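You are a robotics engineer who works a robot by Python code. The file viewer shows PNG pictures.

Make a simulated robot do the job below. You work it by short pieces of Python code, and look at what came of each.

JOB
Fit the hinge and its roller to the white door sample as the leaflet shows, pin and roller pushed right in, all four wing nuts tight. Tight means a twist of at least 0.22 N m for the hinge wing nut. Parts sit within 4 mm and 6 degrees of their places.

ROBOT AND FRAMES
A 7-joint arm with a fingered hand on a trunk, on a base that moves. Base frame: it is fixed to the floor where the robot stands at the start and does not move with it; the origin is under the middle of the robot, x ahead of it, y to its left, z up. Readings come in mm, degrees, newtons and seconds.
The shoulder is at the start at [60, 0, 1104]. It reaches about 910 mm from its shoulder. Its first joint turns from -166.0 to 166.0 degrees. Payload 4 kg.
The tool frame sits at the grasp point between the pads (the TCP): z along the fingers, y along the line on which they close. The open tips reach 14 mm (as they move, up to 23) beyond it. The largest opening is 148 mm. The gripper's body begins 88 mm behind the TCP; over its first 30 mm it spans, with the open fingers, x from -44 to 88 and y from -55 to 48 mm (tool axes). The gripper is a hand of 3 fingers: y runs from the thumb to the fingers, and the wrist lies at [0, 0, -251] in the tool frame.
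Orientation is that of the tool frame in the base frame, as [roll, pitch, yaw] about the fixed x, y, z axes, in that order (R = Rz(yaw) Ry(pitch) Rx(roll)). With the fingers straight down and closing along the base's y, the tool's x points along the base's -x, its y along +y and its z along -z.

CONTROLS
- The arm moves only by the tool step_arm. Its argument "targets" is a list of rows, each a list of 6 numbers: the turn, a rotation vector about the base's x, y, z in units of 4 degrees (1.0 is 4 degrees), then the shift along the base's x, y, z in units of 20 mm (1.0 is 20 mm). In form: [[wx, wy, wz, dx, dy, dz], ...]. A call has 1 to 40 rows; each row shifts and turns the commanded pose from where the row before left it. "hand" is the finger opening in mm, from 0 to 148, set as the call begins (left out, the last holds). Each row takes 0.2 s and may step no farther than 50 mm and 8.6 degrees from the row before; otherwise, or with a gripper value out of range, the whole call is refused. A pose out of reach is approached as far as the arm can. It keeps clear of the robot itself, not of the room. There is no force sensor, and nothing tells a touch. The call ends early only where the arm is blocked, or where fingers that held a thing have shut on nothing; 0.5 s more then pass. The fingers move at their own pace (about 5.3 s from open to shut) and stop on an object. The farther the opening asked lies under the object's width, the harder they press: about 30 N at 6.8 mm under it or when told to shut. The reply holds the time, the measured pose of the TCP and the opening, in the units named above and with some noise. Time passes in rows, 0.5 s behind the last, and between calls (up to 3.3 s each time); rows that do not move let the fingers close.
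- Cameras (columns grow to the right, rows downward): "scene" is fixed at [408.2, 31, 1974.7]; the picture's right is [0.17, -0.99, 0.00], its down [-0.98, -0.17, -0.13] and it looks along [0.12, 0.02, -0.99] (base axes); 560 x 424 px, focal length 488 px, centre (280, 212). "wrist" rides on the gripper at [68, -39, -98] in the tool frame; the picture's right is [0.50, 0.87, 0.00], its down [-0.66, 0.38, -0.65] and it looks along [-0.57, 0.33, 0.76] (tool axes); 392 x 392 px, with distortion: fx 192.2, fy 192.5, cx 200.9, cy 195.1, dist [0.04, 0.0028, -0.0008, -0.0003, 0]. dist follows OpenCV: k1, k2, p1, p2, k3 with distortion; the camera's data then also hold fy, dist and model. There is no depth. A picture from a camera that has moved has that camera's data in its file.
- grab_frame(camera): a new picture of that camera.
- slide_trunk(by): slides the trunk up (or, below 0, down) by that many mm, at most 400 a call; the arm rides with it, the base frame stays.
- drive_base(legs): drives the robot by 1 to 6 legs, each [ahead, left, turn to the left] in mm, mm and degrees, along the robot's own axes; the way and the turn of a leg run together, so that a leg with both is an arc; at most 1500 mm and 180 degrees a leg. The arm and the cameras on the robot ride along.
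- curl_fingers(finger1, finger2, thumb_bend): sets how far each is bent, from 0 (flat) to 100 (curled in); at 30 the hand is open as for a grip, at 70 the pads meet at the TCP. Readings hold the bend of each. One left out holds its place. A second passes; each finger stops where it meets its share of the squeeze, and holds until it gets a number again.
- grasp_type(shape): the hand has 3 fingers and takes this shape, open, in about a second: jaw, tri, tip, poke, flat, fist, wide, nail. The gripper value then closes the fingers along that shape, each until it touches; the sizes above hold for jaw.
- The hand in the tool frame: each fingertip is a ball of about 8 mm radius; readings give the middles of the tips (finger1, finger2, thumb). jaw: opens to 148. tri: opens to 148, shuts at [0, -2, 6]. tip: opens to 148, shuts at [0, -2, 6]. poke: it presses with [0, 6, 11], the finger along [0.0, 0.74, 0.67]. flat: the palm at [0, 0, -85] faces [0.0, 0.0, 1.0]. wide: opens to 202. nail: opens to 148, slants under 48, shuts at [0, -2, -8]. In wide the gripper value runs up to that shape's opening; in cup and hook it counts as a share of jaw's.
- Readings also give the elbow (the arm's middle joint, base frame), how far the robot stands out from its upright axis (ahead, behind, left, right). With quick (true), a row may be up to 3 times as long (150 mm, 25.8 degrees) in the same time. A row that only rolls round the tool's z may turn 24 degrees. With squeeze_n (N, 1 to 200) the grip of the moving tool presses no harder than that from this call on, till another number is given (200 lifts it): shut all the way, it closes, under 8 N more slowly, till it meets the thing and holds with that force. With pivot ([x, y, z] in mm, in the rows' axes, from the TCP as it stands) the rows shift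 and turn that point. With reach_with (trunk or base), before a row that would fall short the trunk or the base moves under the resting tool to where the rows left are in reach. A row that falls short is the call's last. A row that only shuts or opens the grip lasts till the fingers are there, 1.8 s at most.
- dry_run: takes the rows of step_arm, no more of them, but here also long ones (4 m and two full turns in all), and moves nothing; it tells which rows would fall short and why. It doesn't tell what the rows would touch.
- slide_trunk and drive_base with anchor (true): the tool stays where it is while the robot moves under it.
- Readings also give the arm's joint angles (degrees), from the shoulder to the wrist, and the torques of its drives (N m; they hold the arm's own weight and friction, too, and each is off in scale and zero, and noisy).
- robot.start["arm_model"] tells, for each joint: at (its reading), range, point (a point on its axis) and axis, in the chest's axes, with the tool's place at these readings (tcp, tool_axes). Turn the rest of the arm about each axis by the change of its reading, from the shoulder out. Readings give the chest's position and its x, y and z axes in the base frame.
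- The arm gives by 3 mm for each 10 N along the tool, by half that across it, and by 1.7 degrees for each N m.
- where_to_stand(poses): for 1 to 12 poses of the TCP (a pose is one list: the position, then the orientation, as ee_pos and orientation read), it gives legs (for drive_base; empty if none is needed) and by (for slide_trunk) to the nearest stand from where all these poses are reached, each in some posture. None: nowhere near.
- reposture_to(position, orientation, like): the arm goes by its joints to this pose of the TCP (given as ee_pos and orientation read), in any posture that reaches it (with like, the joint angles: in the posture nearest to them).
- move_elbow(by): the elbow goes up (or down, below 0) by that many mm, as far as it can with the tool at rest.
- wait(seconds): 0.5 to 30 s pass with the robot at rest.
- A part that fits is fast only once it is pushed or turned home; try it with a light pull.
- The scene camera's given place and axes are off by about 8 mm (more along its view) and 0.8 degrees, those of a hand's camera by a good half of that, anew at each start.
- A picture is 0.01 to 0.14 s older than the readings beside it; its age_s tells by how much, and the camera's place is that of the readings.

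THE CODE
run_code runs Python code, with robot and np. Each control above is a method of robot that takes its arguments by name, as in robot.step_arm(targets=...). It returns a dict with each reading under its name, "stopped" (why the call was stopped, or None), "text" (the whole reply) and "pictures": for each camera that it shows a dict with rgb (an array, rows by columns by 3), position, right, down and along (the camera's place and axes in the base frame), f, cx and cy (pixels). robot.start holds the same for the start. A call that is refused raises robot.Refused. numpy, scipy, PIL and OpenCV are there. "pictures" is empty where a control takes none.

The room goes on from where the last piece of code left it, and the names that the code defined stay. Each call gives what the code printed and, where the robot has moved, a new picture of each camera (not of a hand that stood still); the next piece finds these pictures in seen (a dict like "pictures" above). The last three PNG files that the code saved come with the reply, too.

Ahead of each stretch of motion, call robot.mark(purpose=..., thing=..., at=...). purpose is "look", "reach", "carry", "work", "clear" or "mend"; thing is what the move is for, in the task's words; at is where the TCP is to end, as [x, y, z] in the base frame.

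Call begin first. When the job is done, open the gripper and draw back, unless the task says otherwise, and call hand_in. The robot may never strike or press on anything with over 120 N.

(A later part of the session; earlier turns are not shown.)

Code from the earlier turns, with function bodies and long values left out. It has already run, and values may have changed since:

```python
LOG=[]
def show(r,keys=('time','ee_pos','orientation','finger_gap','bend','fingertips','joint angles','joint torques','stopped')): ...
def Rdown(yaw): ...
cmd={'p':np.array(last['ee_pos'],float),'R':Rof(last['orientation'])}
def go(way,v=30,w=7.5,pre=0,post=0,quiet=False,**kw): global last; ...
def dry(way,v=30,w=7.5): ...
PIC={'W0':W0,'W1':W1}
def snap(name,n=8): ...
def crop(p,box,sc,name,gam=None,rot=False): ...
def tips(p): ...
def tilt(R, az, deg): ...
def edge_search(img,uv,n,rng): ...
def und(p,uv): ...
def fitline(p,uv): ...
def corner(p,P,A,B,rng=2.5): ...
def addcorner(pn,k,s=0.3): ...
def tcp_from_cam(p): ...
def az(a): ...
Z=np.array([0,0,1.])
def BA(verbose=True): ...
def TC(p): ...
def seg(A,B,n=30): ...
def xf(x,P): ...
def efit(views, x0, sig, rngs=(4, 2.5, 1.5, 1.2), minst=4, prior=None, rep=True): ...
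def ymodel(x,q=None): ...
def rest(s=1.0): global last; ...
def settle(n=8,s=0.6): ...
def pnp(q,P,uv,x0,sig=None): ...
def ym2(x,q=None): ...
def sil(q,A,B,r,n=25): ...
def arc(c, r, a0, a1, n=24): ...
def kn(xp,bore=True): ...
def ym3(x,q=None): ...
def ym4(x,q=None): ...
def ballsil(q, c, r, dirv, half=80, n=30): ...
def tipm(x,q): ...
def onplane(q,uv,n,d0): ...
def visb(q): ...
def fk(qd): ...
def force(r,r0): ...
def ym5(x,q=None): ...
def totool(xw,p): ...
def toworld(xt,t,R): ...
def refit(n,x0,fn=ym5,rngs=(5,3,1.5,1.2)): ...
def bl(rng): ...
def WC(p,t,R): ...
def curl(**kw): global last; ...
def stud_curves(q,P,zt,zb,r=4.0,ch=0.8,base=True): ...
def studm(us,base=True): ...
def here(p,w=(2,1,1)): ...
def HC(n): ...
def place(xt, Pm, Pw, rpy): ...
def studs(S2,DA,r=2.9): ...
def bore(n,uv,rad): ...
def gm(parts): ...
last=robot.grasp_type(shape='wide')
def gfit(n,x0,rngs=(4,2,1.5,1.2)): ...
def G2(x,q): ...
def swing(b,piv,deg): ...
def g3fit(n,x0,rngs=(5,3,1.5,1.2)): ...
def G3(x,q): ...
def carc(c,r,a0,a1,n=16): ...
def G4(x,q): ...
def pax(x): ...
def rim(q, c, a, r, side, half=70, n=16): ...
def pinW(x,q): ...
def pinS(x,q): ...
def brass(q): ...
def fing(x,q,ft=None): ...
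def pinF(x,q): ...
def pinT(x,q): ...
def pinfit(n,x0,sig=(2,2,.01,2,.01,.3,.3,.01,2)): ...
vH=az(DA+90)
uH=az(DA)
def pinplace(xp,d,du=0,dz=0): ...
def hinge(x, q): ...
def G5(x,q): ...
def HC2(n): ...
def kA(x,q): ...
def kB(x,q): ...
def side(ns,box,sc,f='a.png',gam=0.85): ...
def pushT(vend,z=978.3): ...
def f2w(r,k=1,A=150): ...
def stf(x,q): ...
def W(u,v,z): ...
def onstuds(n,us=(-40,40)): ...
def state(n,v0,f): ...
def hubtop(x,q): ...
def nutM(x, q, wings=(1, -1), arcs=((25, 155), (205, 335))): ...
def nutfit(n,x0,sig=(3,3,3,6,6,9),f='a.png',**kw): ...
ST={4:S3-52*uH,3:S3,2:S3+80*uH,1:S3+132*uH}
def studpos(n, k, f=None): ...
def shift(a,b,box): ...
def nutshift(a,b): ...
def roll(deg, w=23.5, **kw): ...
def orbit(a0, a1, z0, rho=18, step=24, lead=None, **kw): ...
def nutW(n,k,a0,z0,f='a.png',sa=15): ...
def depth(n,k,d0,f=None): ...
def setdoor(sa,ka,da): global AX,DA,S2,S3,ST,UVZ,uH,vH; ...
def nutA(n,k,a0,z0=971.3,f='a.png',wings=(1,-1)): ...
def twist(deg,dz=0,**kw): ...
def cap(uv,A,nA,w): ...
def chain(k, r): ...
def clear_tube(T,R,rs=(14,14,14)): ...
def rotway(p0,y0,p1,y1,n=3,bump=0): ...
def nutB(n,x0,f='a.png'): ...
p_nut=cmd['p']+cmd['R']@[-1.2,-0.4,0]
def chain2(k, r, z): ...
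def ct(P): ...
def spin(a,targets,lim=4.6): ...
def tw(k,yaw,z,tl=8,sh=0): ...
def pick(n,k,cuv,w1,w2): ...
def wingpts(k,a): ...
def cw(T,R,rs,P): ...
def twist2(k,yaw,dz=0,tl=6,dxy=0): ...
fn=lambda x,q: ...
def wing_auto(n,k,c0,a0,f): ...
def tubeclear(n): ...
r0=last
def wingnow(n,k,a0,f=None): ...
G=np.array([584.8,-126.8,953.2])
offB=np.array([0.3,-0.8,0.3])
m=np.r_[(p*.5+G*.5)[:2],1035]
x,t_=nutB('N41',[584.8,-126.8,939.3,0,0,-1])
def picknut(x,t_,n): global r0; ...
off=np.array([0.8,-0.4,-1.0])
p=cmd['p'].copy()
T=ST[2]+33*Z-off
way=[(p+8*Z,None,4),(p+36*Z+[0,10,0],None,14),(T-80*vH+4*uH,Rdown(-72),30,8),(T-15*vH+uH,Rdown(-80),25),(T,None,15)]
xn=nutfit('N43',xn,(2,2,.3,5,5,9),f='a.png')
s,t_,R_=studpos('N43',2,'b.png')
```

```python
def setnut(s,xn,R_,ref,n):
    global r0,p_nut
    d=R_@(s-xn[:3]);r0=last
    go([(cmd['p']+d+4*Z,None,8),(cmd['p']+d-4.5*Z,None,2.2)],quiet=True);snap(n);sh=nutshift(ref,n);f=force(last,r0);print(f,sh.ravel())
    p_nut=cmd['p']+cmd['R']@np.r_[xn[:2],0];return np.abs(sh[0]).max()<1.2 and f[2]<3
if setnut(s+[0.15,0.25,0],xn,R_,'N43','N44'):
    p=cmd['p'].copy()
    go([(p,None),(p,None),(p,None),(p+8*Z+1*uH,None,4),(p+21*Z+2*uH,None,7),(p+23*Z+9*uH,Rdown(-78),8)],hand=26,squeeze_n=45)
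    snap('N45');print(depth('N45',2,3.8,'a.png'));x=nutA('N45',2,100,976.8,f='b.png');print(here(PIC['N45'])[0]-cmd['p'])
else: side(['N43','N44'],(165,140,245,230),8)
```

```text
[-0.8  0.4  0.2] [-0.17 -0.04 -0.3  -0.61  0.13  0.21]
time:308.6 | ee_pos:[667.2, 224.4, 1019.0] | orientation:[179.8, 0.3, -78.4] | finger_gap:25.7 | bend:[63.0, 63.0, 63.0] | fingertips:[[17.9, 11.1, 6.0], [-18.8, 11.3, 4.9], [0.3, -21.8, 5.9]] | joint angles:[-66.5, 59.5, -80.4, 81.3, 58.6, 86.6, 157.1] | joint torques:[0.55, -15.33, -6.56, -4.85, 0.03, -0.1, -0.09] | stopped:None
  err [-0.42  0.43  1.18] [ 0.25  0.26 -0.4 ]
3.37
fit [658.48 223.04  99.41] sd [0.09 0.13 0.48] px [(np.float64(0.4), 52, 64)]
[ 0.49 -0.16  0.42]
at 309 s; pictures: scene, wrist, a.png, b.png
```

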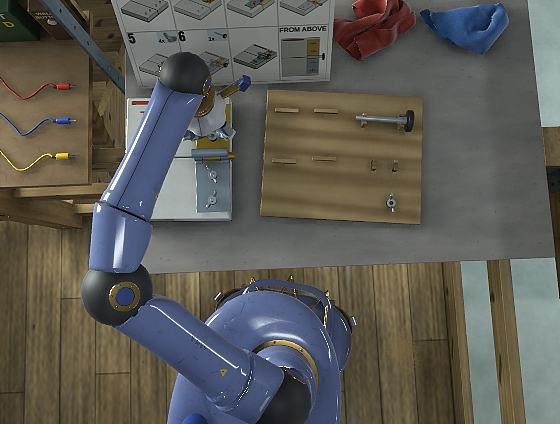

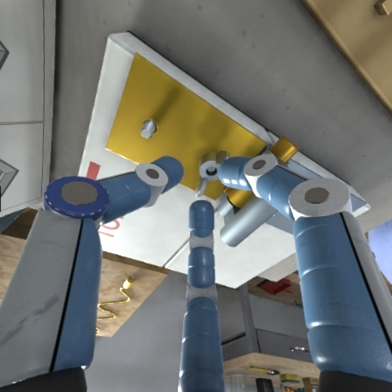

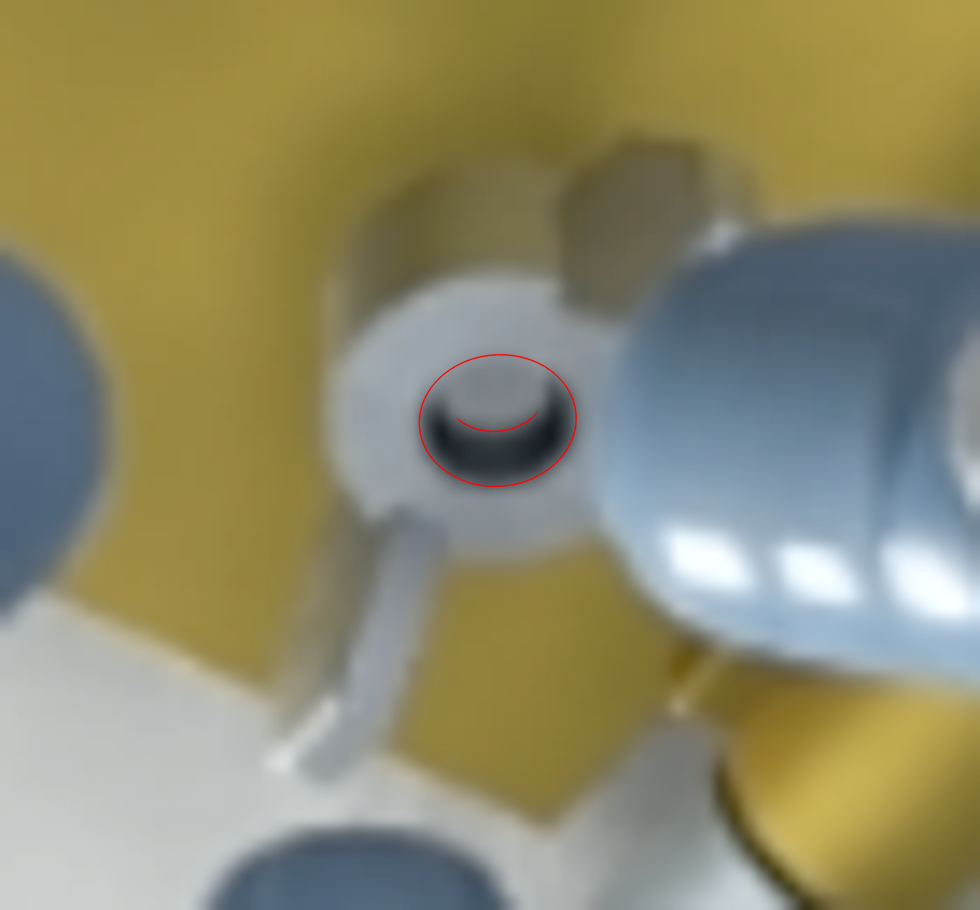

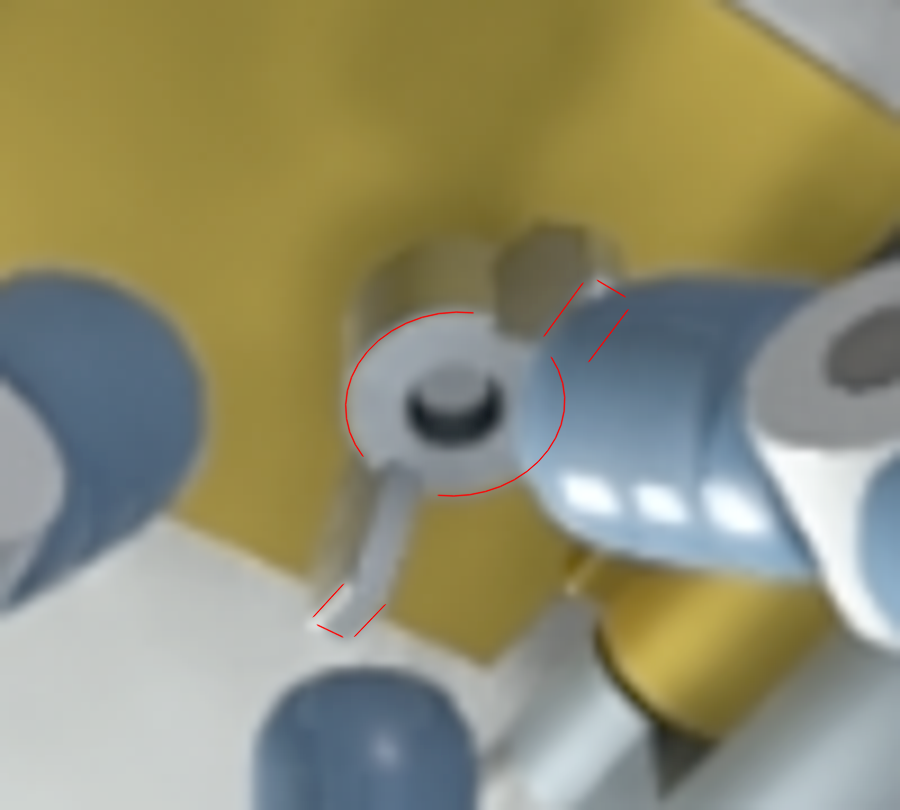

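```python
robot.mark(purpose='work',thing='wing nut',at=list(map(float,ST[2]+7*Z)))
curl(finger1=22,finger2=0)
th=np.array([0,-22.5,5])
def orbit2(a0,a1,z0,y0,y1,step=24,rho=18,lead=[]):
    n=int(max(np.ceil((a0-a1)/step),np.ceil(abs(y1-y0)/8)));way=[]
    for t in np.linspace(0,1,n+1)[1:]:
        a=a0+(a1-a0)*t;R=Rdown(y0+(y1-y0)*t);way.append((np.r_[p_nut[:2],z0-1.25*(a0-a)/360]+rho*az(a)-(R@th)*[1,1,0],R,30,8.5))
    go(lead+way,quiet=True);f=force(last,r0);print(a1,f,last['fingertips'][2],last['stopped']);return f
r0=last;R=Rdown(-73);s0=np.r_[p_nut[:2],998.3]+18*az(155)-(R@th)*[1,1,0]
if min(np.hypot(*np.array(last['fingertips'])[:2,:2].T))>75:
    orbit2(155,-380,998.3,-73,-73,lead=[(s0+19*Z,R,14),(s0,R,7)]);snap('N46');show(last);print(depth('N46',2,1.9,'a.png'));x=nutA('N46',2,-401,975.2,f='b.png')
```

```text
time:309.9 | ee_pos:[667.2, 224.3, 1018.9] | orientation:[179.9, 0.3, -78.4] | finger_gap:81.8 | bend:[28.0, 23.0, 63.0] | fingertips:[[72.7, 41.8, 3.9], [-79.5, 46.4, -0.3], [0.9, -20.6, 5.7]] | joint angles:[-66.5, 59.4, -80.4, 81.4, 58.7, 86.5, 157.1] | joint torques:[0.47, -15.54, -6.64, -4.76, -0.03, 0.0, -0.08] | stopped:None
-380 [0.5 2.5 0.6] [0.4, -22.1, 7.3] None
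time:316.3 | ee_pos:[654.5, 210.3, 995.1] | orientation:[-179.9, 0.3, -73.1] | finger_gap:89.5 | bend:[22.0, 1.0, 63.0] | fingertips:[[79.1, 45.8, 2.0], [-96.8, 56.1, -14.4], [0.4, -22.1, 7.3]] | joint angles:[-68.8, 59.3, -80.1, 88.1, 58.9, 82.6, 148.6] | joint torques:[1.15, -14.86, -7.54, -3.21, -0.64, -0.04, -0.07] | stopped:None
1.8
fit [ 658.51  222.3  -405.09] sd [0.1  0.09 0.33] px [(np.float64(0.34), 60, 64)]
at 316 s; pictures: scene, wrist, a.png, b.png
```

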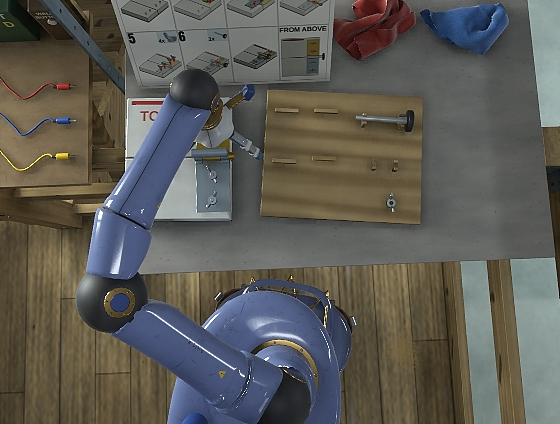

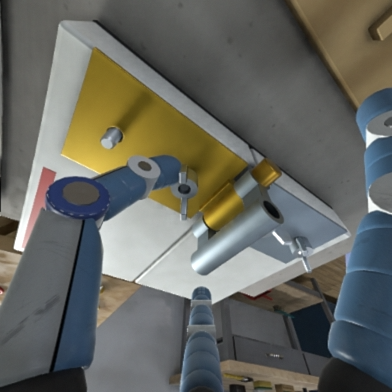

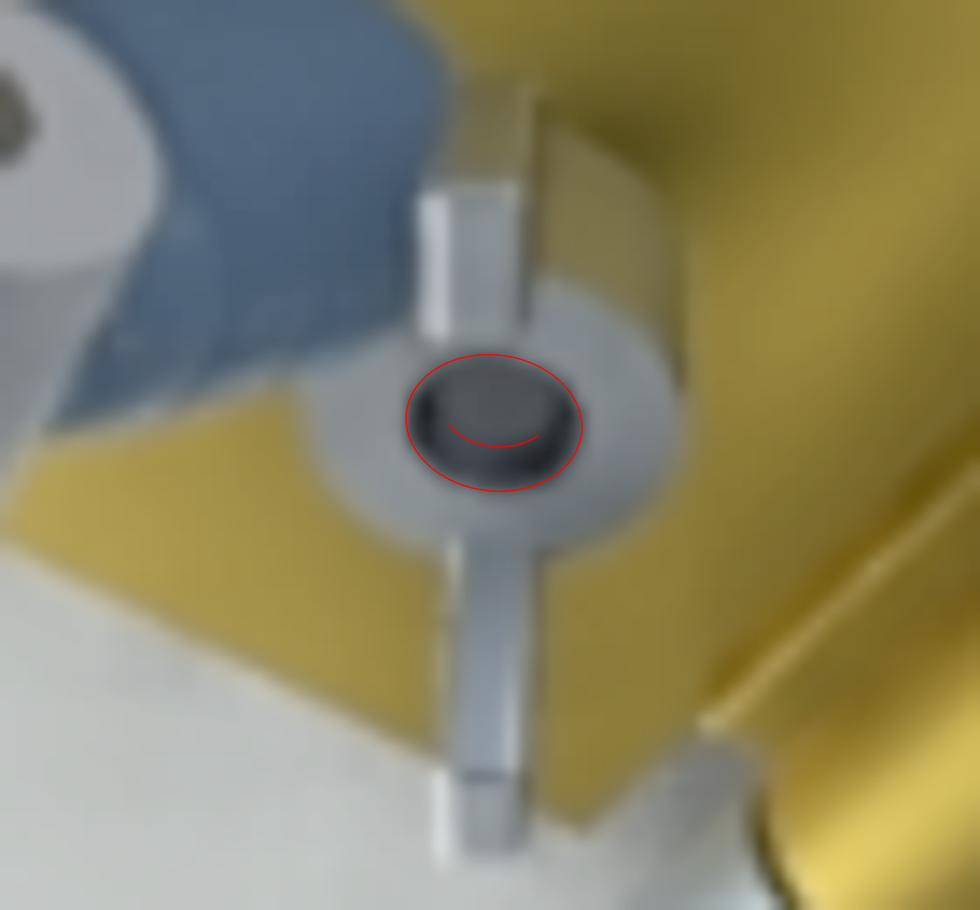

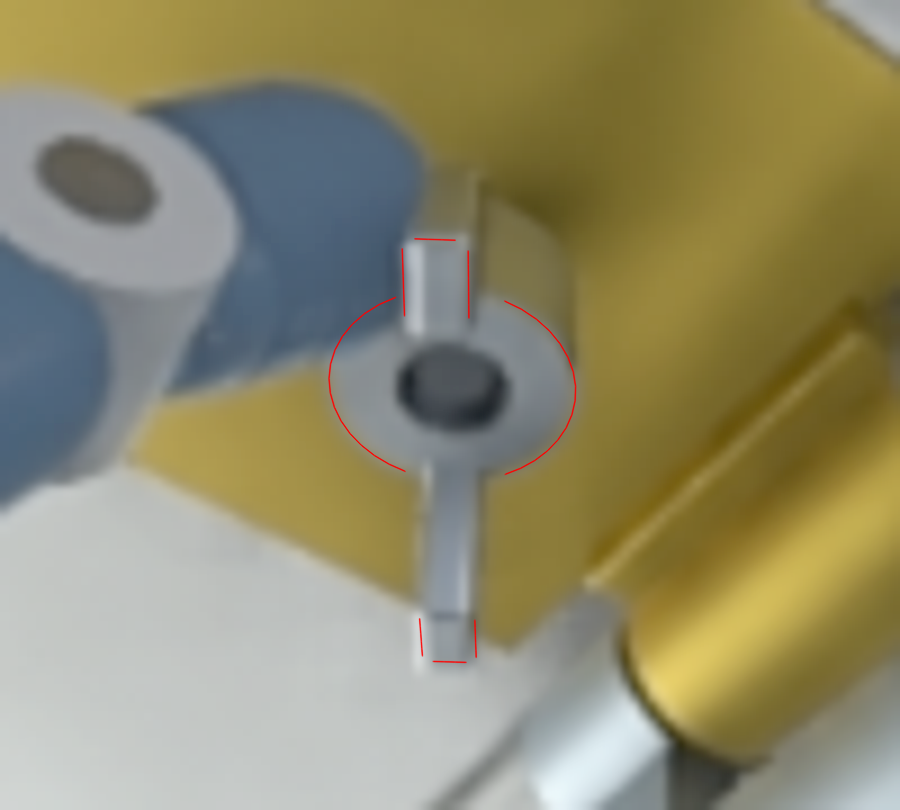

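```python
import inspect
show(last)
```

```text
time:316.3 | ee_pos:[654.5, 210.3, 995.1] | orientation:[-179.9, 0.3, -73.1] | finger_gap:89.5 | bend:[22.0, 1.0, 63.0] | fingertips:[[79.1, 45.8, 2.0], [-96.8, 56.1, -14.4], [0.4, -22.1, 7.3]] | joint angles:[-68.8, 59.3, -80.1, 88.1, 58.9, 82.6, 148.6] | joint torques:[1.15, -14.86, -7.54, -3.21, -0.64, -0.04, -0.07] | stopped:None
at 316 s; pictures: none, as the robot has not moved
```

```python
robot.mark(purpose="work",thing="wing nut",at=[658.8,223,992])
orbit2(-380,-1210,cmd['p'][2],-73,-73)
snap('n3a');print(depth('n3a',2,4,'a.png'));show(last)
crop('n3a',(120,60,280,220),5,'b.png') if False else None
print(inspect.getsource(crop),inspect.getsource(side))
```

```text
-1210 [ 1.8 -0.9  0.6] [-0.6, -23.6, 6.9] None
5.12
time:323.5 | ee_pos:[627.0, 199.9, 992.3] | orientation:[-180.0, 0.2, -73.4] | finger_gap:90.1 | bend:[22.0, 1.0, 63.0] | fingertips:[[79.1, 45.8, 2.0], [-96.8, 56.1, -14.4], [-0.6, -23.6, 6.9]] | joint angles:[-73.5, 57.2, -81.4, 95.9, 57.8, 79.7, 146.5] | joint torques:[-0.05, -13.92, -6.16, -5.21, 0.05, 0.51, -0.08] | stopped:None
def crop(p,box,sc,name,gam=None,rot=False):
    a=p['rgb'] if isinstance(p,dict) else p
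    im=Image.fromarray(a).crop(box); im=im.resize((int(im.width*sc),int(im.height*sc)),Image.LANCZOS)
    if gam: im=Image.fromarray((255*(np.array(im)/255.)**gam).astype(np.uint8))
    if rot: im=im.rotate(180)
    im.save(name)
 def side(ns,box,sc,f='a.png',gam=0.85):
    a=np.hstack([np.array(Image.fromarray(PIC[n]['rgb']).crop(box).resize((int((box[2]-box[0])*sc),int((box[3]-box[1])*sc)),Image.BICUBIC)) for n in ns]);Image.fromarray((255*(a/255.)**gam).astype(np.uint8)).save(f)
at 324 s; pictures: scene, wrist, a.png
```

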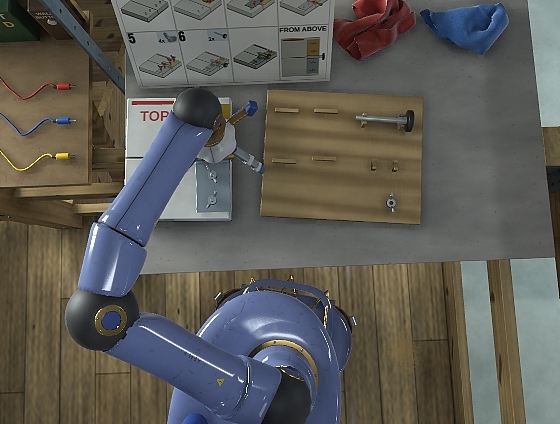

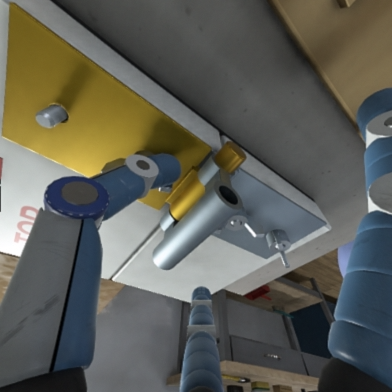

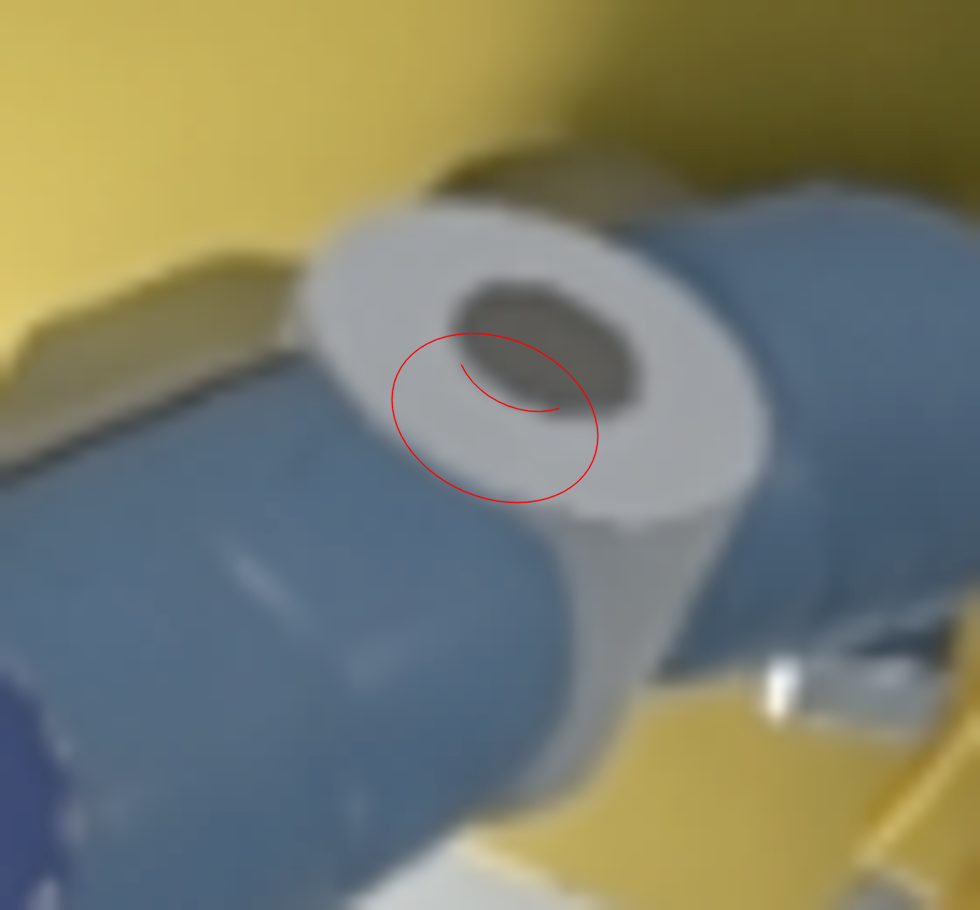

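```python
orbit2(-1210,-1335,cmd['p'][2],-73,-22)
snap('n3b');print(depth('n3b',2,1,'a.png'));show(last)
crop(PIC['n3b'],(120,80,290,240),6,'b.png')
```

```text
-1335 [-2.6 -0.8  0.8] [0.0, -17.6, 4.9] None
-0.24
time:325.4 | ee_pos:[645.3, 219.1, 992.3] | orientation:[179.7, 0.3, -21.9] | finger_gap:87.0 | bend:[22.0, 1.0, 64.0] | fingertips:[[79.1, 45.8, 2.0], [-96.8, 56.1, -14.4], [0.0, -17.6, 4.9]] | joint angles:[-68.9, 53.3, -72.4, 89.1, 51.5, 76.9, 102.3] | joint torques:[0.53, -14.84, -6.87, -5.68, 0.26, -0.61, -0.07] | stopped:None
at 325 s; pictures: scene, wrist, a.png, b.png
```

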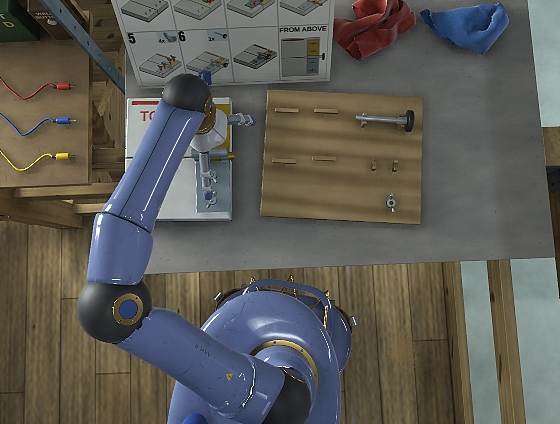

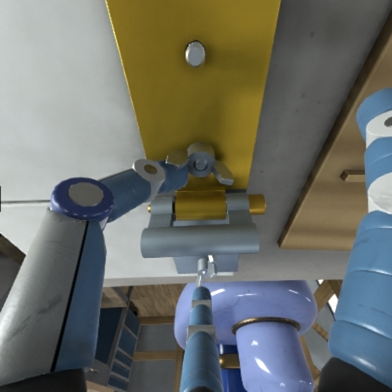

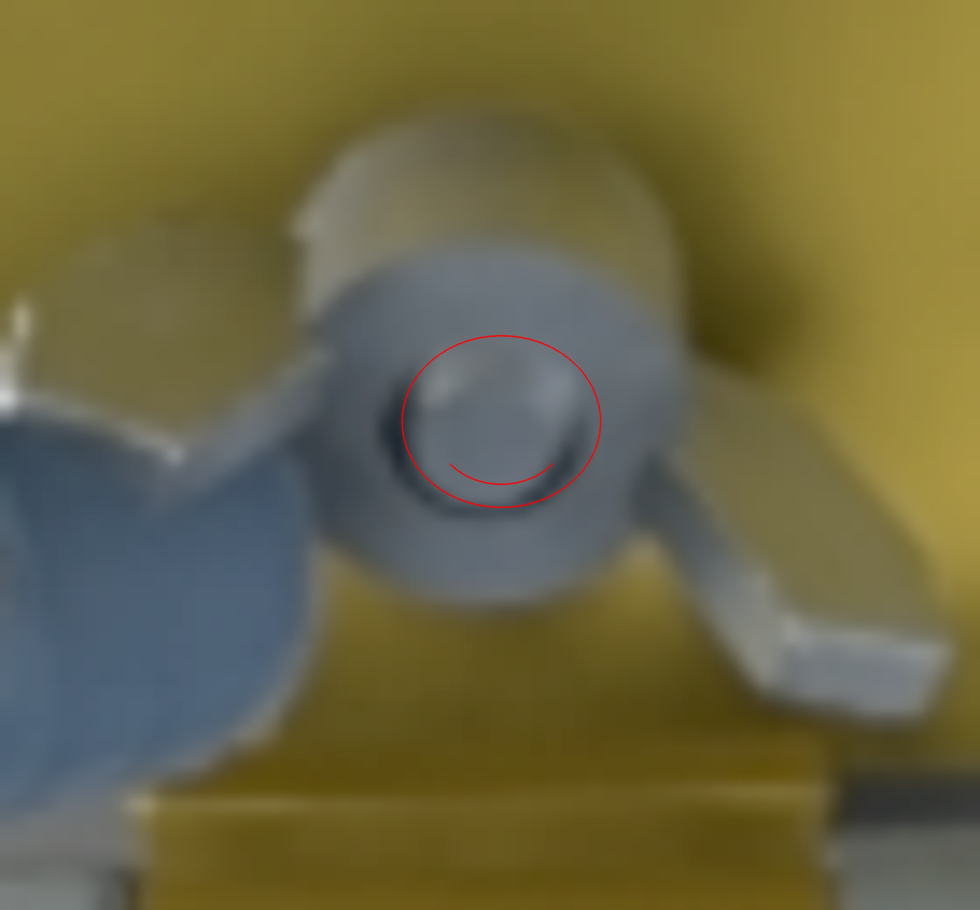

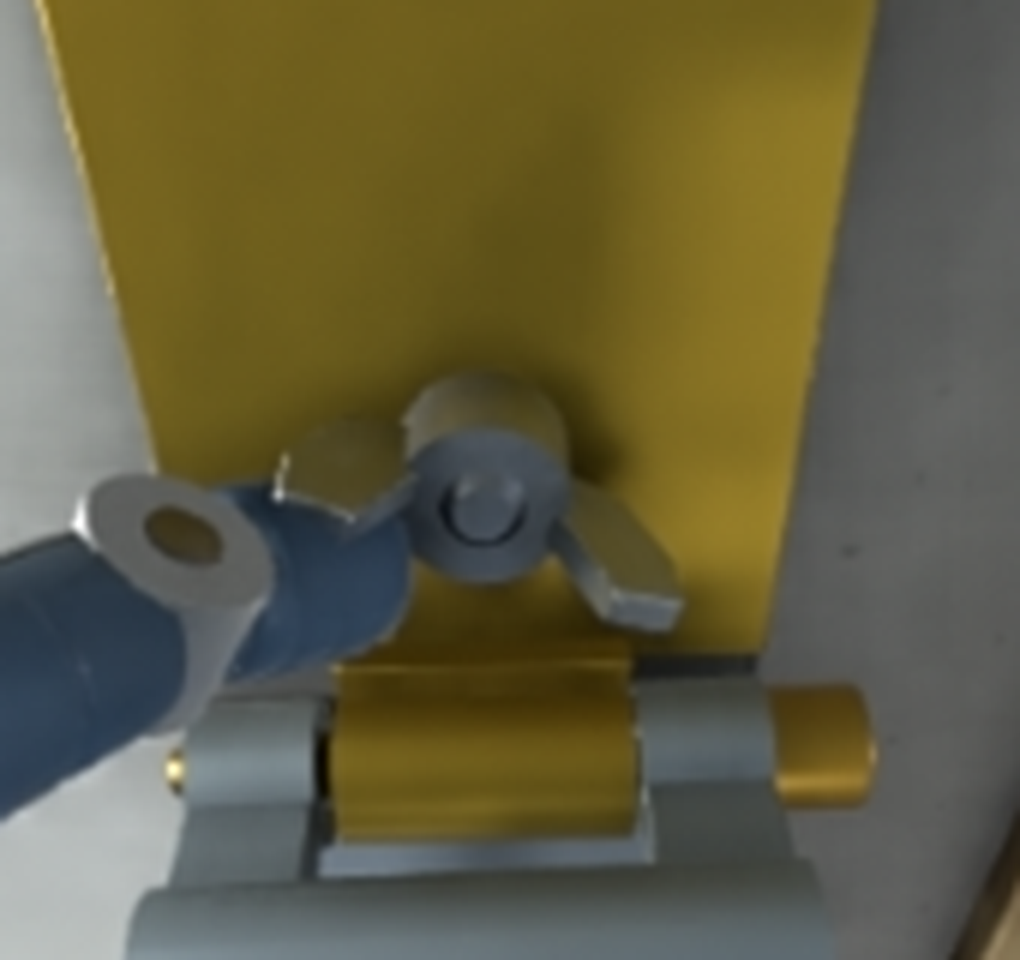

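```python
x=nutA('n3b',2,85,971.4,'a.png');print(x)
t_,R_=here(PIC['n3b']);print(t_,t_-cmd['p'],off)
tp=np.array(last['fingertips'])@R_.T+t_;print(tp); d=tp[2,:2]-x[:2];print(np.linalg.norm(d),np.degrees(np.arctan2(d[1],d[0])))
for r in LOG[-45:]:
    print(r['time'],r['ee_pos'],r['orientation'][2],r['bend'],r['fingertips'][0],r['fingertips'][2],r['joint torques'][6])
```

```text
fit [658.57 221.49  84.13] sd [0.07 0.1  0.48] px [(np.float64(0.34), 48, 64)]
[658.57 221.49  84.13]
[646.07 219.5  992.38] [ 0.38 -0.1  -0.74] [ 0.8 -0.4 -1. ]
[[ 702.31  147.46  990.27]
 [ 535.41  203.68 1007.51]
 [ 652.62  235.81  987.39]]
15.510554882568835 112.5935135960845
235.5 [580.3, 207.1, 993.2] 93.8 [67.0, 66.0, 66.0] [12.3, 6.4, 6.4] [0.6, -14.6, 5.9] -0.05
237.2 [578.6, 207.5, 999.5] 99.7 [61.0, 63.0, 63.0] [20.8, 13.2, 6.5] [0.1, -21.1, 5.4] -0.05
237.9 [576.9, 206.0, 999.7] 99.6 [62.0, 62.0, 63.0] [18.0, 12.3, 5.3] [0.1, -21.1, 5.4] -0.08
239.2 [575.8, 205.6, 999.4] 99.6 [29.0, 30.0, 63.0] [72.1, 42.1, 3.9] [-0.4, -21.2, 4.5] -0.07
243.0 [583.9, 215.0, 995.9] 99.7 [22.0, 22.0, 63.0] [79.0, 46.2, 2.2] [0.3, -22.0, 5.8] -0.09
251.1 [613.1, 195.6, 994.6] 99.5 [22.0, 22.0, 64.0] [79.0, 46.2, 2.2] [-0.2, -17.1, 5.0] -0.13
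252.3 [587.9, 198.3, 990.8] 99.7 [22.0, 22.0, 64.0] [79.0, 46.2, 2.2] [0.2, -20.2, 5.0] -0.09
253.4 [587.2, 222.5, 992.0] 99.8 [22.0, 22.0, 63.0] [79.0, 46.2, 2.2] [-0.4, -22.2, 6.4] -0.08
254.2 [597.7, 229.0, 992.3] 99.7 [22.0, 22.0, 63.0] [79.0, 46.2, 2.2] [0.0, -24.2, 6.8] -0.1
255.1 [606.5, 228.3, 992.0] 99.6 [22.0, 22.0, 62.0] [79.0, 46.2, 2.2] [0.0, -26.0, 7.0] -0.14
255.9 [611.6, 226.3, 993.3] 99.3 [22.0, 22.0, 39.0] [79.0, 46.2, 2.2] [0.4, -28.1, 7.5] -0.35
260.6 [581.0, 207.6, 1012.2] -20.6 [62.0, 62.0, 62.0] [18.3, 12.1, 6.7] [-0.5, -23.2, 6.4] -0.06
262.2 [576.3, 211.0, 986.4] -19.2 [62.0, 62.0, 62.0] [18.3, 12.1, 6.7] [-0.5, -23.2, 6.4] -0.04
264.3 [577.1, 209.0, 985.8] -16.5 [66.0, 70.0, 65.0] [14.6, 8.2, 3.9] [-0.4, -10.5, 1.6] -0.05
265.2 [575.9, 210.2, 984.4] -26.2 [66.0, 71.0, 65.0] [15.7, 6.1, 4.1] [-0.4, -10.5, 1.6] 0.06
266.0 [576.0, 210.7, 984.5] -34.9 [66.0, 71.0, 65.0] [17.2, 5.3, 3.4] [-0.4, -10.5, 1.6] 0.16
266.9 [578.5, 211.4, 984.9] -41.5 [66.0, 71.0, 65.0] [17.2, 5.3, 3.4] [-0.4, -10.5, 1.6] 0.18
267.6 [575.5, 210.7, 986.2] -46.2 [67.0, 72.0, 65.0] [10.9, 13.2, 2.5] [-0.2, -12.2, 1.8] 0.34
268.3 [576.0, 210.9, 986.4] -50.8 [66.0, 73.0, 65.0] [12.8, 11.1, 3.9] [-0.5, -11.9, 3.3] 0.53
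271.1 [575.9, 210.2, 1018.4] -30.7 [62.0, 63.0, 62.0] [19.1, 10.7, 5.3] [-0.1, -22.6, 6.0] -0.05
272.7 [577.6, 209.4, 988.3] -24.7 [62.0, 62.0, 62.0] [19.1, 10.7, 5.3] [-0.1, -22.6, 6.0] -0.1
274.9 [576.3, 207.7, 988.8] -24.5 [69.0, 71.0, 66.0] [12.1, 4.5, 3.1] [-0.9, -9.4, 1.6] 0.07
275.9 [575.2, 207.1, 989.2] -35.8 [68.0, 71.0, 66.0] [13.8, 3.7, 3.4] [-0.6, -9.8, 0.6] 0.18
279.3 [574.9, 206.9, 1040.8] -10.1 [61.0, 62.0, 62.0] [20.1, 11.5, 5.9] [-0.3, -24.8, 5.8] -0.09
281.3 [575.3, 207.0, 1040.4] 149.7 [61.0, 62.0, 62.0] [20.1, 11.5, 5.9] [-0.3, -24.8, 5.8] -0.12
282.5 [575.3, 206.9, 1040.4] 149.7 [61.0, 23.0, 62.0] [20.1, 11.5, 5.9] [-0.3, -24.8, 5.8] -0.11
283.8 [581.0, 207.5, 1013.2] 153.5 [61.0, 10.0, 62.0] [20.1, 11.5, 5.9] [-0.4, -23.6, 6.0] -0.05
285.3 [582.3, 205.8, 985.2] 153.5 [61.0, 10.0, 62.0] [20.1, 11.5, 5.9] [-0.4, -23.6, 6.0] -0.02
286.5 [582.3, 207.4, 987.7] 153.8 [66.0, 10.0, 65.0] [11.6, 8.0, 7.6] [0.1, -17.9, 5.5] -0.06
287.0 [582.4, 207.3, 987.7] 153.8 [66.0, 10.0, 64.0] [11.6, 8.0, 7.6] [0.1, -16.5, 5.7] -0.03
287.9 [583.0, 207.4, 988.1] 146.0 [65.0, 10.0, 65.0] [13.8, 5.7, 8.0] [-0.2, -18.0, 6.6] 0.16
288.8 [583.5, 206.0, 988.2] 138.3 [64.0, 10.0, 65.0] [15.4, 4.7, 7.2] [0.0, -19.4, 7.0] 0.3
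290.1 [581.9, 206.9, 986.4] 153.0 [65.0, 10.0, 65.0] [12.8, 8.5, 8.7] [-0.4, -16.6, 5.2] 0.03
291.2 [582.0, 205.6, 986.8] 152.8 [60.0, 10.0, 61.0] [23.4, 13.6, 6.5] [-0.1, -25.0, 6.0] -0.11
292.6 [581.8, 204.4, 1041.0] 152.8 [60.0, 10.0, 61.0] [23.4, 13.6, 6.5] [-0.1, -25.0, 6.0] -0.14
297.3 [585.4, -126.5, 976.8] -1.3 [61.0, 61.0, 61.0] [22.0, 11.9, 5.6] [-0.1, -25.0, 6.0] -0.08
298.5 [583.8, -127.4, 952.8] -0.9 [61.0, 61.0, 61.0] [22.0, 11.9, 5.6] [-0.1, -25.0, 6.0] -0.06
299.7 [583.9, -127.1, 953.1] -0.8 [67.0, 67.0, 67.0] [11.7, 7.5, 5.9] [1.2, -15.2, 7.7] -0.08
304.1 [658.7, 222.1, 1017.1] -80.4 [67.0, 67.0, 67.0] [11.6, 7.3, 5.5] [1.2, -15.2, 7.7] -0.08
305.5 [657.9, 221.3, 993.0] -80.3 [67.0, 67.0, 67.0] [11.6, 7.3, 5.5] [1.2, -15.2, 7.7] -0.15
308.6 [667.2, 224.4, 1019.0] -78.4 [63.0, 63.0, 63.0] [17.9, 11.1, 6.0] [0.3, -21.8, 5.9] -0.09
309.9 [667.2, 224.3, 1018.9] -78.4 [28.0, 23.0, 63.0] [72.7, 41.8, 3.9] [0.9, -20.6, 5.7] -0.08
316.3 [654.5, 210.3, 995.1] -73.1 [22.0, 1.0, 63.0] [79.1, 45.8, 2.0] [0.4, -22.1, 7.3] -0.07
323.5 [627.0, 199.9, 992.3] -73.4 [22.0, 1.0, 63.0] [79.1, 45.8, 2.0] [-0.6, -23.6, 6.9] -0.08
325.4 [645.3, 219.1, 992.3] -21.9 [22.0, 1.0, 64.0] [79.1, 45.8, 2.0] [0.0, -17.6, 4.9] -0.07
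at 325 s; pictures: a.png
```

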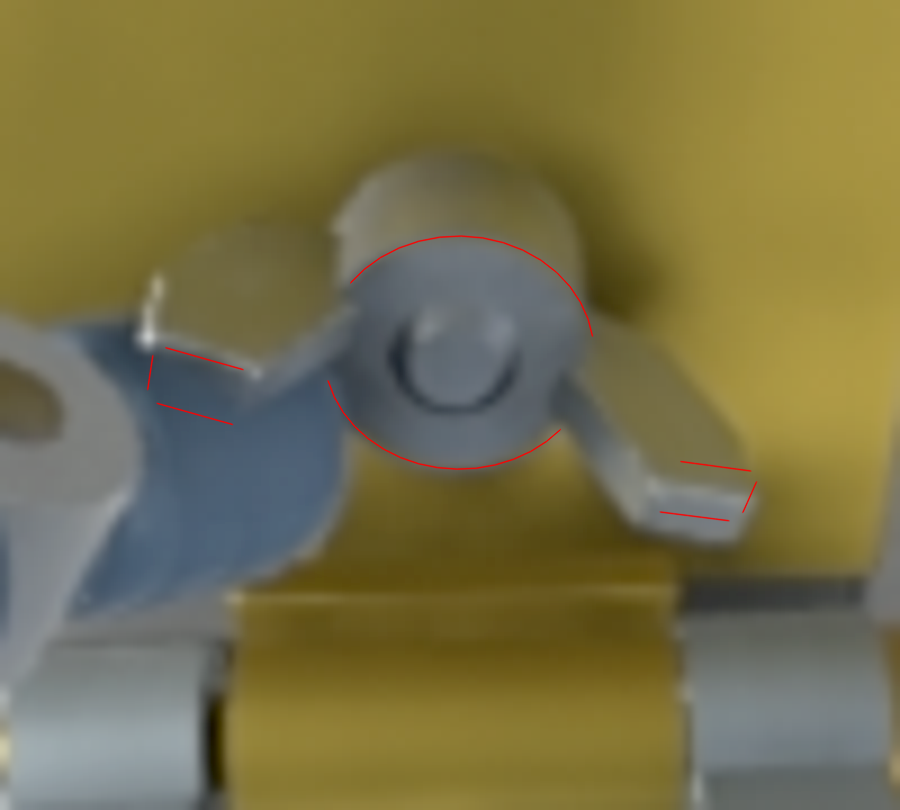

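```python
S=np.array([658.6,221.8,985.6]);off=np.array([0.4,-0.1,-0.75])
r0=last
T1=S+17*az(98)-18*az(68)+3*Z; T2=S+17*az(88)-18*az(68)
print(clear_tube(T2,Rdown(-22),(14,112,18)))
go([(T1-off,Rdown(-22),4),(T2-off,Rdown(-22),4)]);print(force(last,r0))
snap('n3c');x=nutA('n3c',2,62,971.4,'a.png');print(x)
t_,R_=here(PIC['n3c']);print(t_,t_-cmd['p'])
tp=np.array(last['fingertips'])@R_.T+t_;print(tp); d=tp[2,:2]-x[:2];print(np.linalg.norm(d),np.degrees(np.arctan2(d[1],d[0])))
```

```text
[29.19 44.62 29.27]
time:326.7 | ee_pos:[651.1, 222.8, 985.6] | orientation:[179.7, 0.3, -22.0] | finger_gap:87.9 | bend:[22.0, 1.0, 64.0] | fingertips:[[79.1, 45.8, 2.0], [-96.8, 56.1, -14.4], [0.4, -20.4, 4.6]] | joint angles:[-67.7, 54.3, -71.4, 87.6, 52.1, 76.8, 102.7] | joint torques:[1.98, -13.92, -6.89, -5.74, -0.16, -1.08, 0.02] | stopped:None
  err [-0.95  0.6  -0.75] [-0.17  0.39  0.  ]
[-1.6  1.9  1.9]
fit [658.28 221.52  67.09] sd [0.06 0.08 0.26] px [(np.float64(0.23), 62, 64)]
[658.28 221.52  67.09]
[651.75 222.5  985.28] [-0.31  0.3  -1.07]
[[ 707.95  150.42  983.11]
 [ 541.08  206.73 1000.41]
 [ 659.72  241.25  980.58]]
19.783982721934624 85.83755383229834
at 327 s; pictures: scene, wrist, a.png
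```

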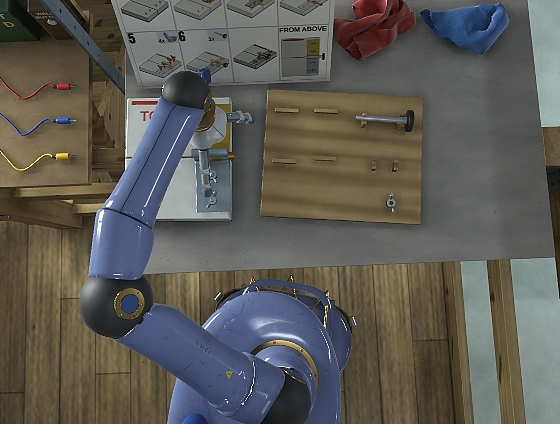

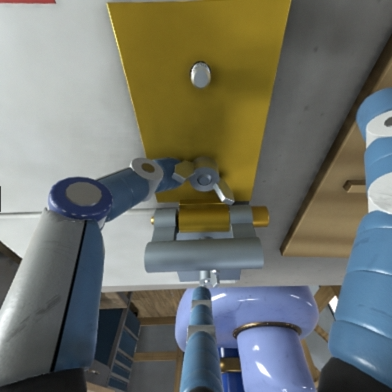

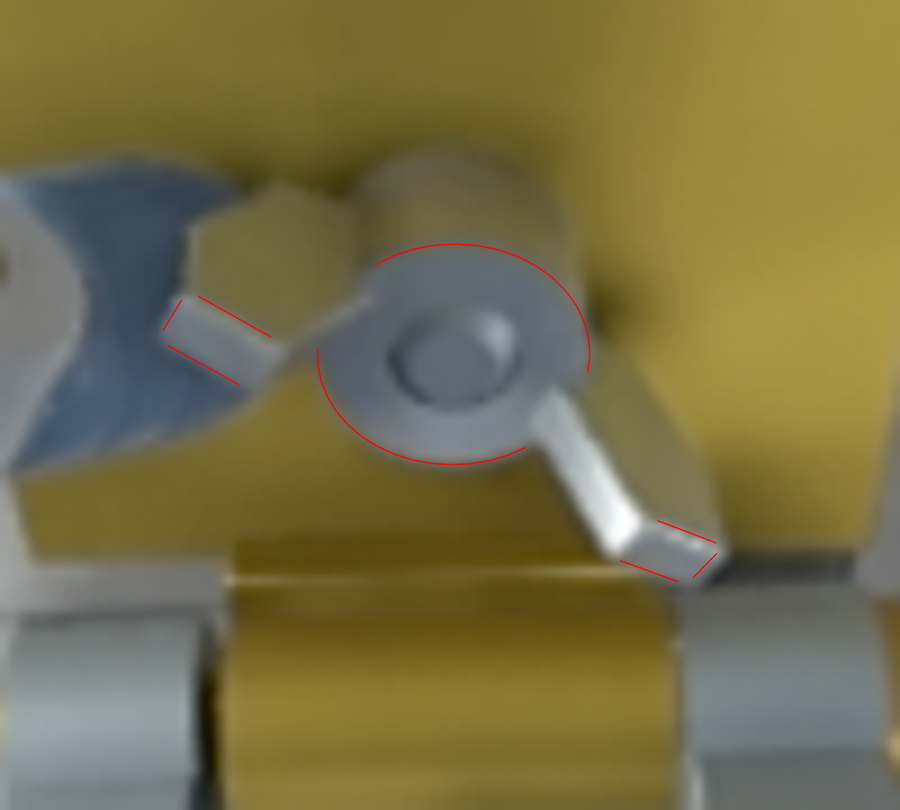

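```python
curl(finger1=70,thumb_bend=65.6);settle(4,0.5);print(force(last,r0))
snap('n3d');PIC['n3d']['r']['cmd']=(cmd['p'].copy(),cmd['R']);x=nutA('n3d',2,60,971.4,'a.png');print(x)
t_,R_=here(PIC['n3d']);print(t_,t_-cmd['p'])
def polar():
    tp=np.array(last['fingertips'])@R_.T+t_
    for k in (0,1,2):
        d=tp[k,:2]-x[:2];print(k,np.linalg.norm(d).round(1),np.degrees(np.arctan2(d[1],d[0])).round(1),tp[k,2].round(1))
polar()
```

```text
time:328.0 | ee_pos:[651.7, 225.7, 984.9] | orientation:[179.5, 0.0, -21.9] | finger_gap:40.9 | bend:[47.0, 1.0, 65.0] | fingertips:[[39.4, 26.1, 12.4], [-96.8, 56.1, -14.4], [0.6, -11.8, 2.7]] | joint angles:[-67.8, 54.5, -71.4, 87.3, 52.1, 76.7, 103.0] | joint torques:[2.81, -14.9, -8.94, -3.26, -1.22, -0.74, 0.04] | stopped:None
time:328.5 | ee_pos:[651.4, 221.5, 988.3] | finger_gap:35.9 | bend:[51.0, 1.0, 67.0] | fingertips:[[33.5, 20.5, 12.3], [-96.8, 56.1, -14.4], [0.0, -15.6, 7.7]]
time:329.0 | ee_pos:[649.9, 219.4, 987.3] | finger_gap:36.9 | bend:[52.0, 1.0, 62.0] | fingertips:[[34.1, 18.5, 10.8], [-96.8, 56.1, -14.4], [-0.2, -19.6, 2.7]]
time:329.5 | ee_pos:[651.6, 222.2, 988.7] | finger_gap:35.2 | bend:[51.0, 1.0, 69.0] | fingertips:[[34.1, 21.6, 11.8], [-96.8, 56.1, -14.4], [-0.6, -15.0, 8.7]]
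time:330.0 | ee_pos:[649.7, 220.2, 987.6] | finger_gap:38.3 | bend:[52.0, 1.0, 60.0] | fingertips:[[33.6, 19.1, 11.4], [-96.8, 56.1, -14.4], [0.4, -22.1, 3.8]]
[-2.4 -4.   5.8]
fit [659.05 221.5   66.41] sd [0.07 0.09 0.41] px [(np.float64(0.37), 58, 64)]
[659.05 221.5   66.41]
[651.52 219.33 986.67] [-0.53 -2.87  0.32]
0 36.5 -63.2 975.6
1 119.7 -171.5 1001.0
2 18.2 86.4 982.7
at 330 s; pictures: scene, wrist, a.png
```

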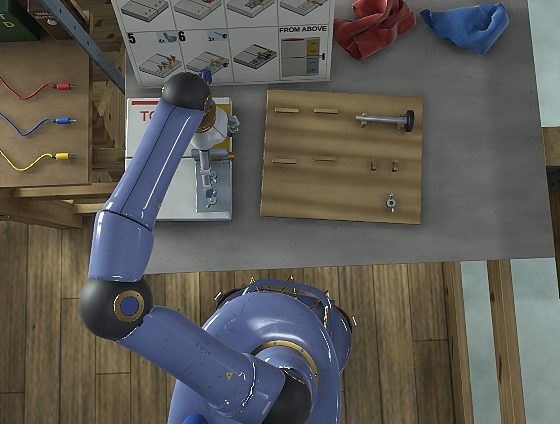

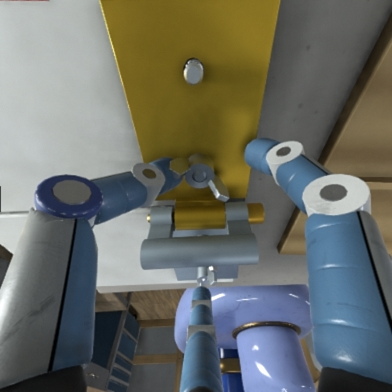

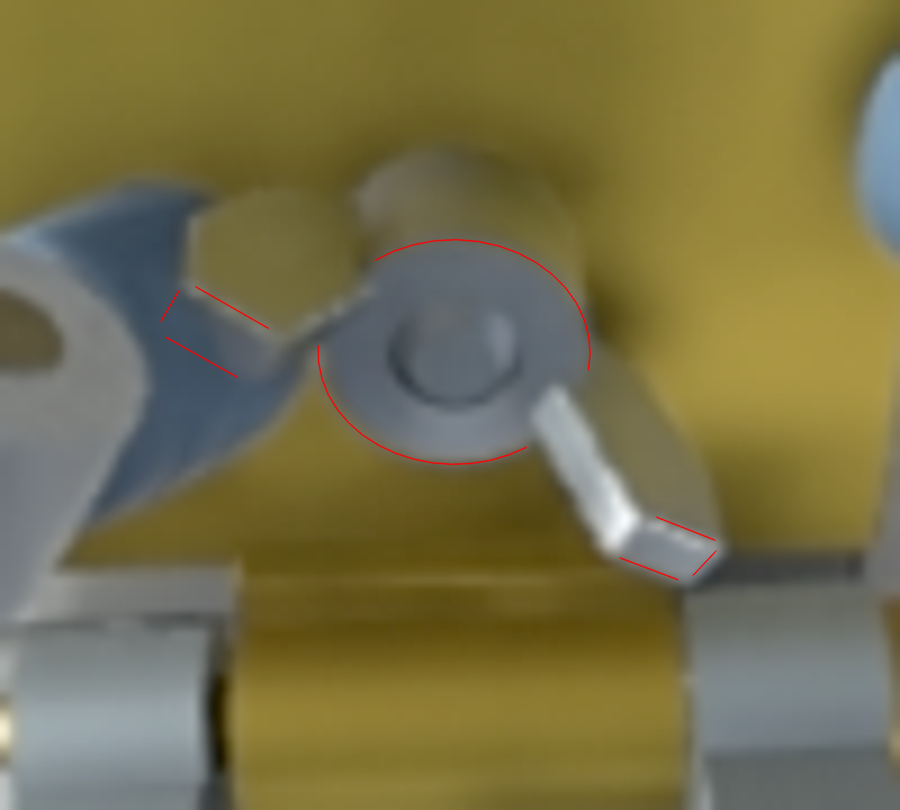

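```python
robot.mark(purpose="mend",thing="wing nut",at=[652,222,986])
curl(finger1=50,thumb_bend=64)
P0=cmd['p'].copy()
go([(P0+6.5*Z,None,4)]);print(force(last,r0))
curl(finger1=61);print(force(last,r0))
```

```text
time:331.3 | ee_pos:[650.6, 220.8, 987.5] | orientation:[179.4, -0.2, -22.4] | finger_gap:38.0 | bend:[51.0, 1.0, 65.0] | fingertips:[[35.6, 18.9, 11.9], [-96.8, 56.1, -14.4], [0.1, -20.0, 7.3]] | joint angles:[-68.1, 54.2, -71.8, 87.7, 51.8, 76.7, 103.3] | joint torques:[1.48, -11.96, -5.17, -5.04, 0.44, -1.24, -0.11] | stopped:None
time:332.1 | ee_pos:[650.9, 220.9, 988.9] | orientation:[179.7, 0.4, -22.0] | finger_gap:39.8 | bend:[50.0, 1.0, 65.0] | fingertips:[[37.3, 21.6, 11.3], [-96.8, 56.1, -14.4], [-0.1, -18.5, 6.6]] | joint angles:[-67.7, 53.8, -71.6, 87.4, 51.8, 77.2, 103.0] | joint torques:[1.66, -15.89, -8.22, -6.88, -0.1, -0.81, -0.01] | stopped:None
  err [-1.15 -1.3  -3.95] [-0.13  0.48  0.  ]
[-0.6  1.5 -3.9]
time:333.0 | ee_pos:[650.9, 221.0, 988.9] | orientation:[179.7, 0.4, -22.0] | finger_gap:21.7 | bend:[62.0, 1.0, 65.0] | fingertips:[[19.6, 12.0, 4.8], [-96.8, 56.1, -14.4], [-0.1, -18.5, 6.6]] | joint angles:[-67.7, 53.8, -71.5, 87.4, 51.8, 77.2, 103.0] | joint torques:[1.47, -15.71, -7.98, -6.22, -0.16, -0.86, -0.01] | stopped:None
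[-0.7  1.8 -2.6]
at 333 s; pictures: scene, wrist
```

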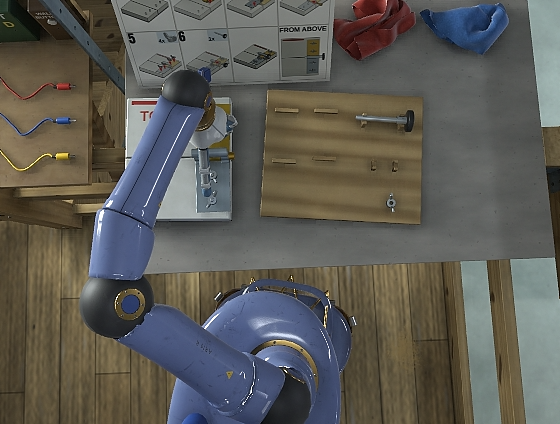

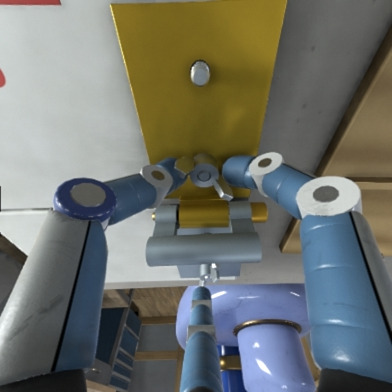

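```python
robot.mark(purpose="work",thing="wing nut",at=[654,220,987])
go([(P0+1*Z+[0,-1,0],None,6)],quiet=True);print(force(last,r0))
curl(finger1=71,thumb_bend=65.6);print(force(last,r0))
snap('n3d');PIC['n3d']['r']['cmd']=(cmd['p'].copy(),cmd['R']);x=nutA('n3d',2,60,971.4,'a.png');print(x)
t_,R_=here(PIC['n3d']);print(t_,t_-cmd['p']);polar()
```

```text
[-0.3  2.9  1.4]
time:334.9 | ee_pos:[651.2, 219.5, 988.6] | orientation:[179.5, -0.2, -22.0] | finger_gap:14.6 | bend:[64.0, 1.0, 65.0] | fingertips:[[14.1, 8.1, 10.3], [-96.8, 56.1, -14.4], [-0.3, -18.0, 5.8]] | joint angles:[-67.9, 53.9, -71.7, 87.8, 51.6, 76.6, 102.7] | joint torques:[0.78, -12.04, -4.35, -3.49, 0.15, -0.29, 0.14] | stopped:None
[1.3 0.4 8.2]
fit [658.09 221.58  65.42] sd [0.07 0.14 0.44] px [(np.float64(0.5), 53, 64)]
[658.09 221.58  65.42]
[651.89 220.13 988.71] [-0.16 -1.07  1.36]
0 14.8 -74.9 978.5
1 118.2 -171.6 1003.2
2 15.3 89.1 982.8
at 335 s; pictures: scene, wrist, a.png
```

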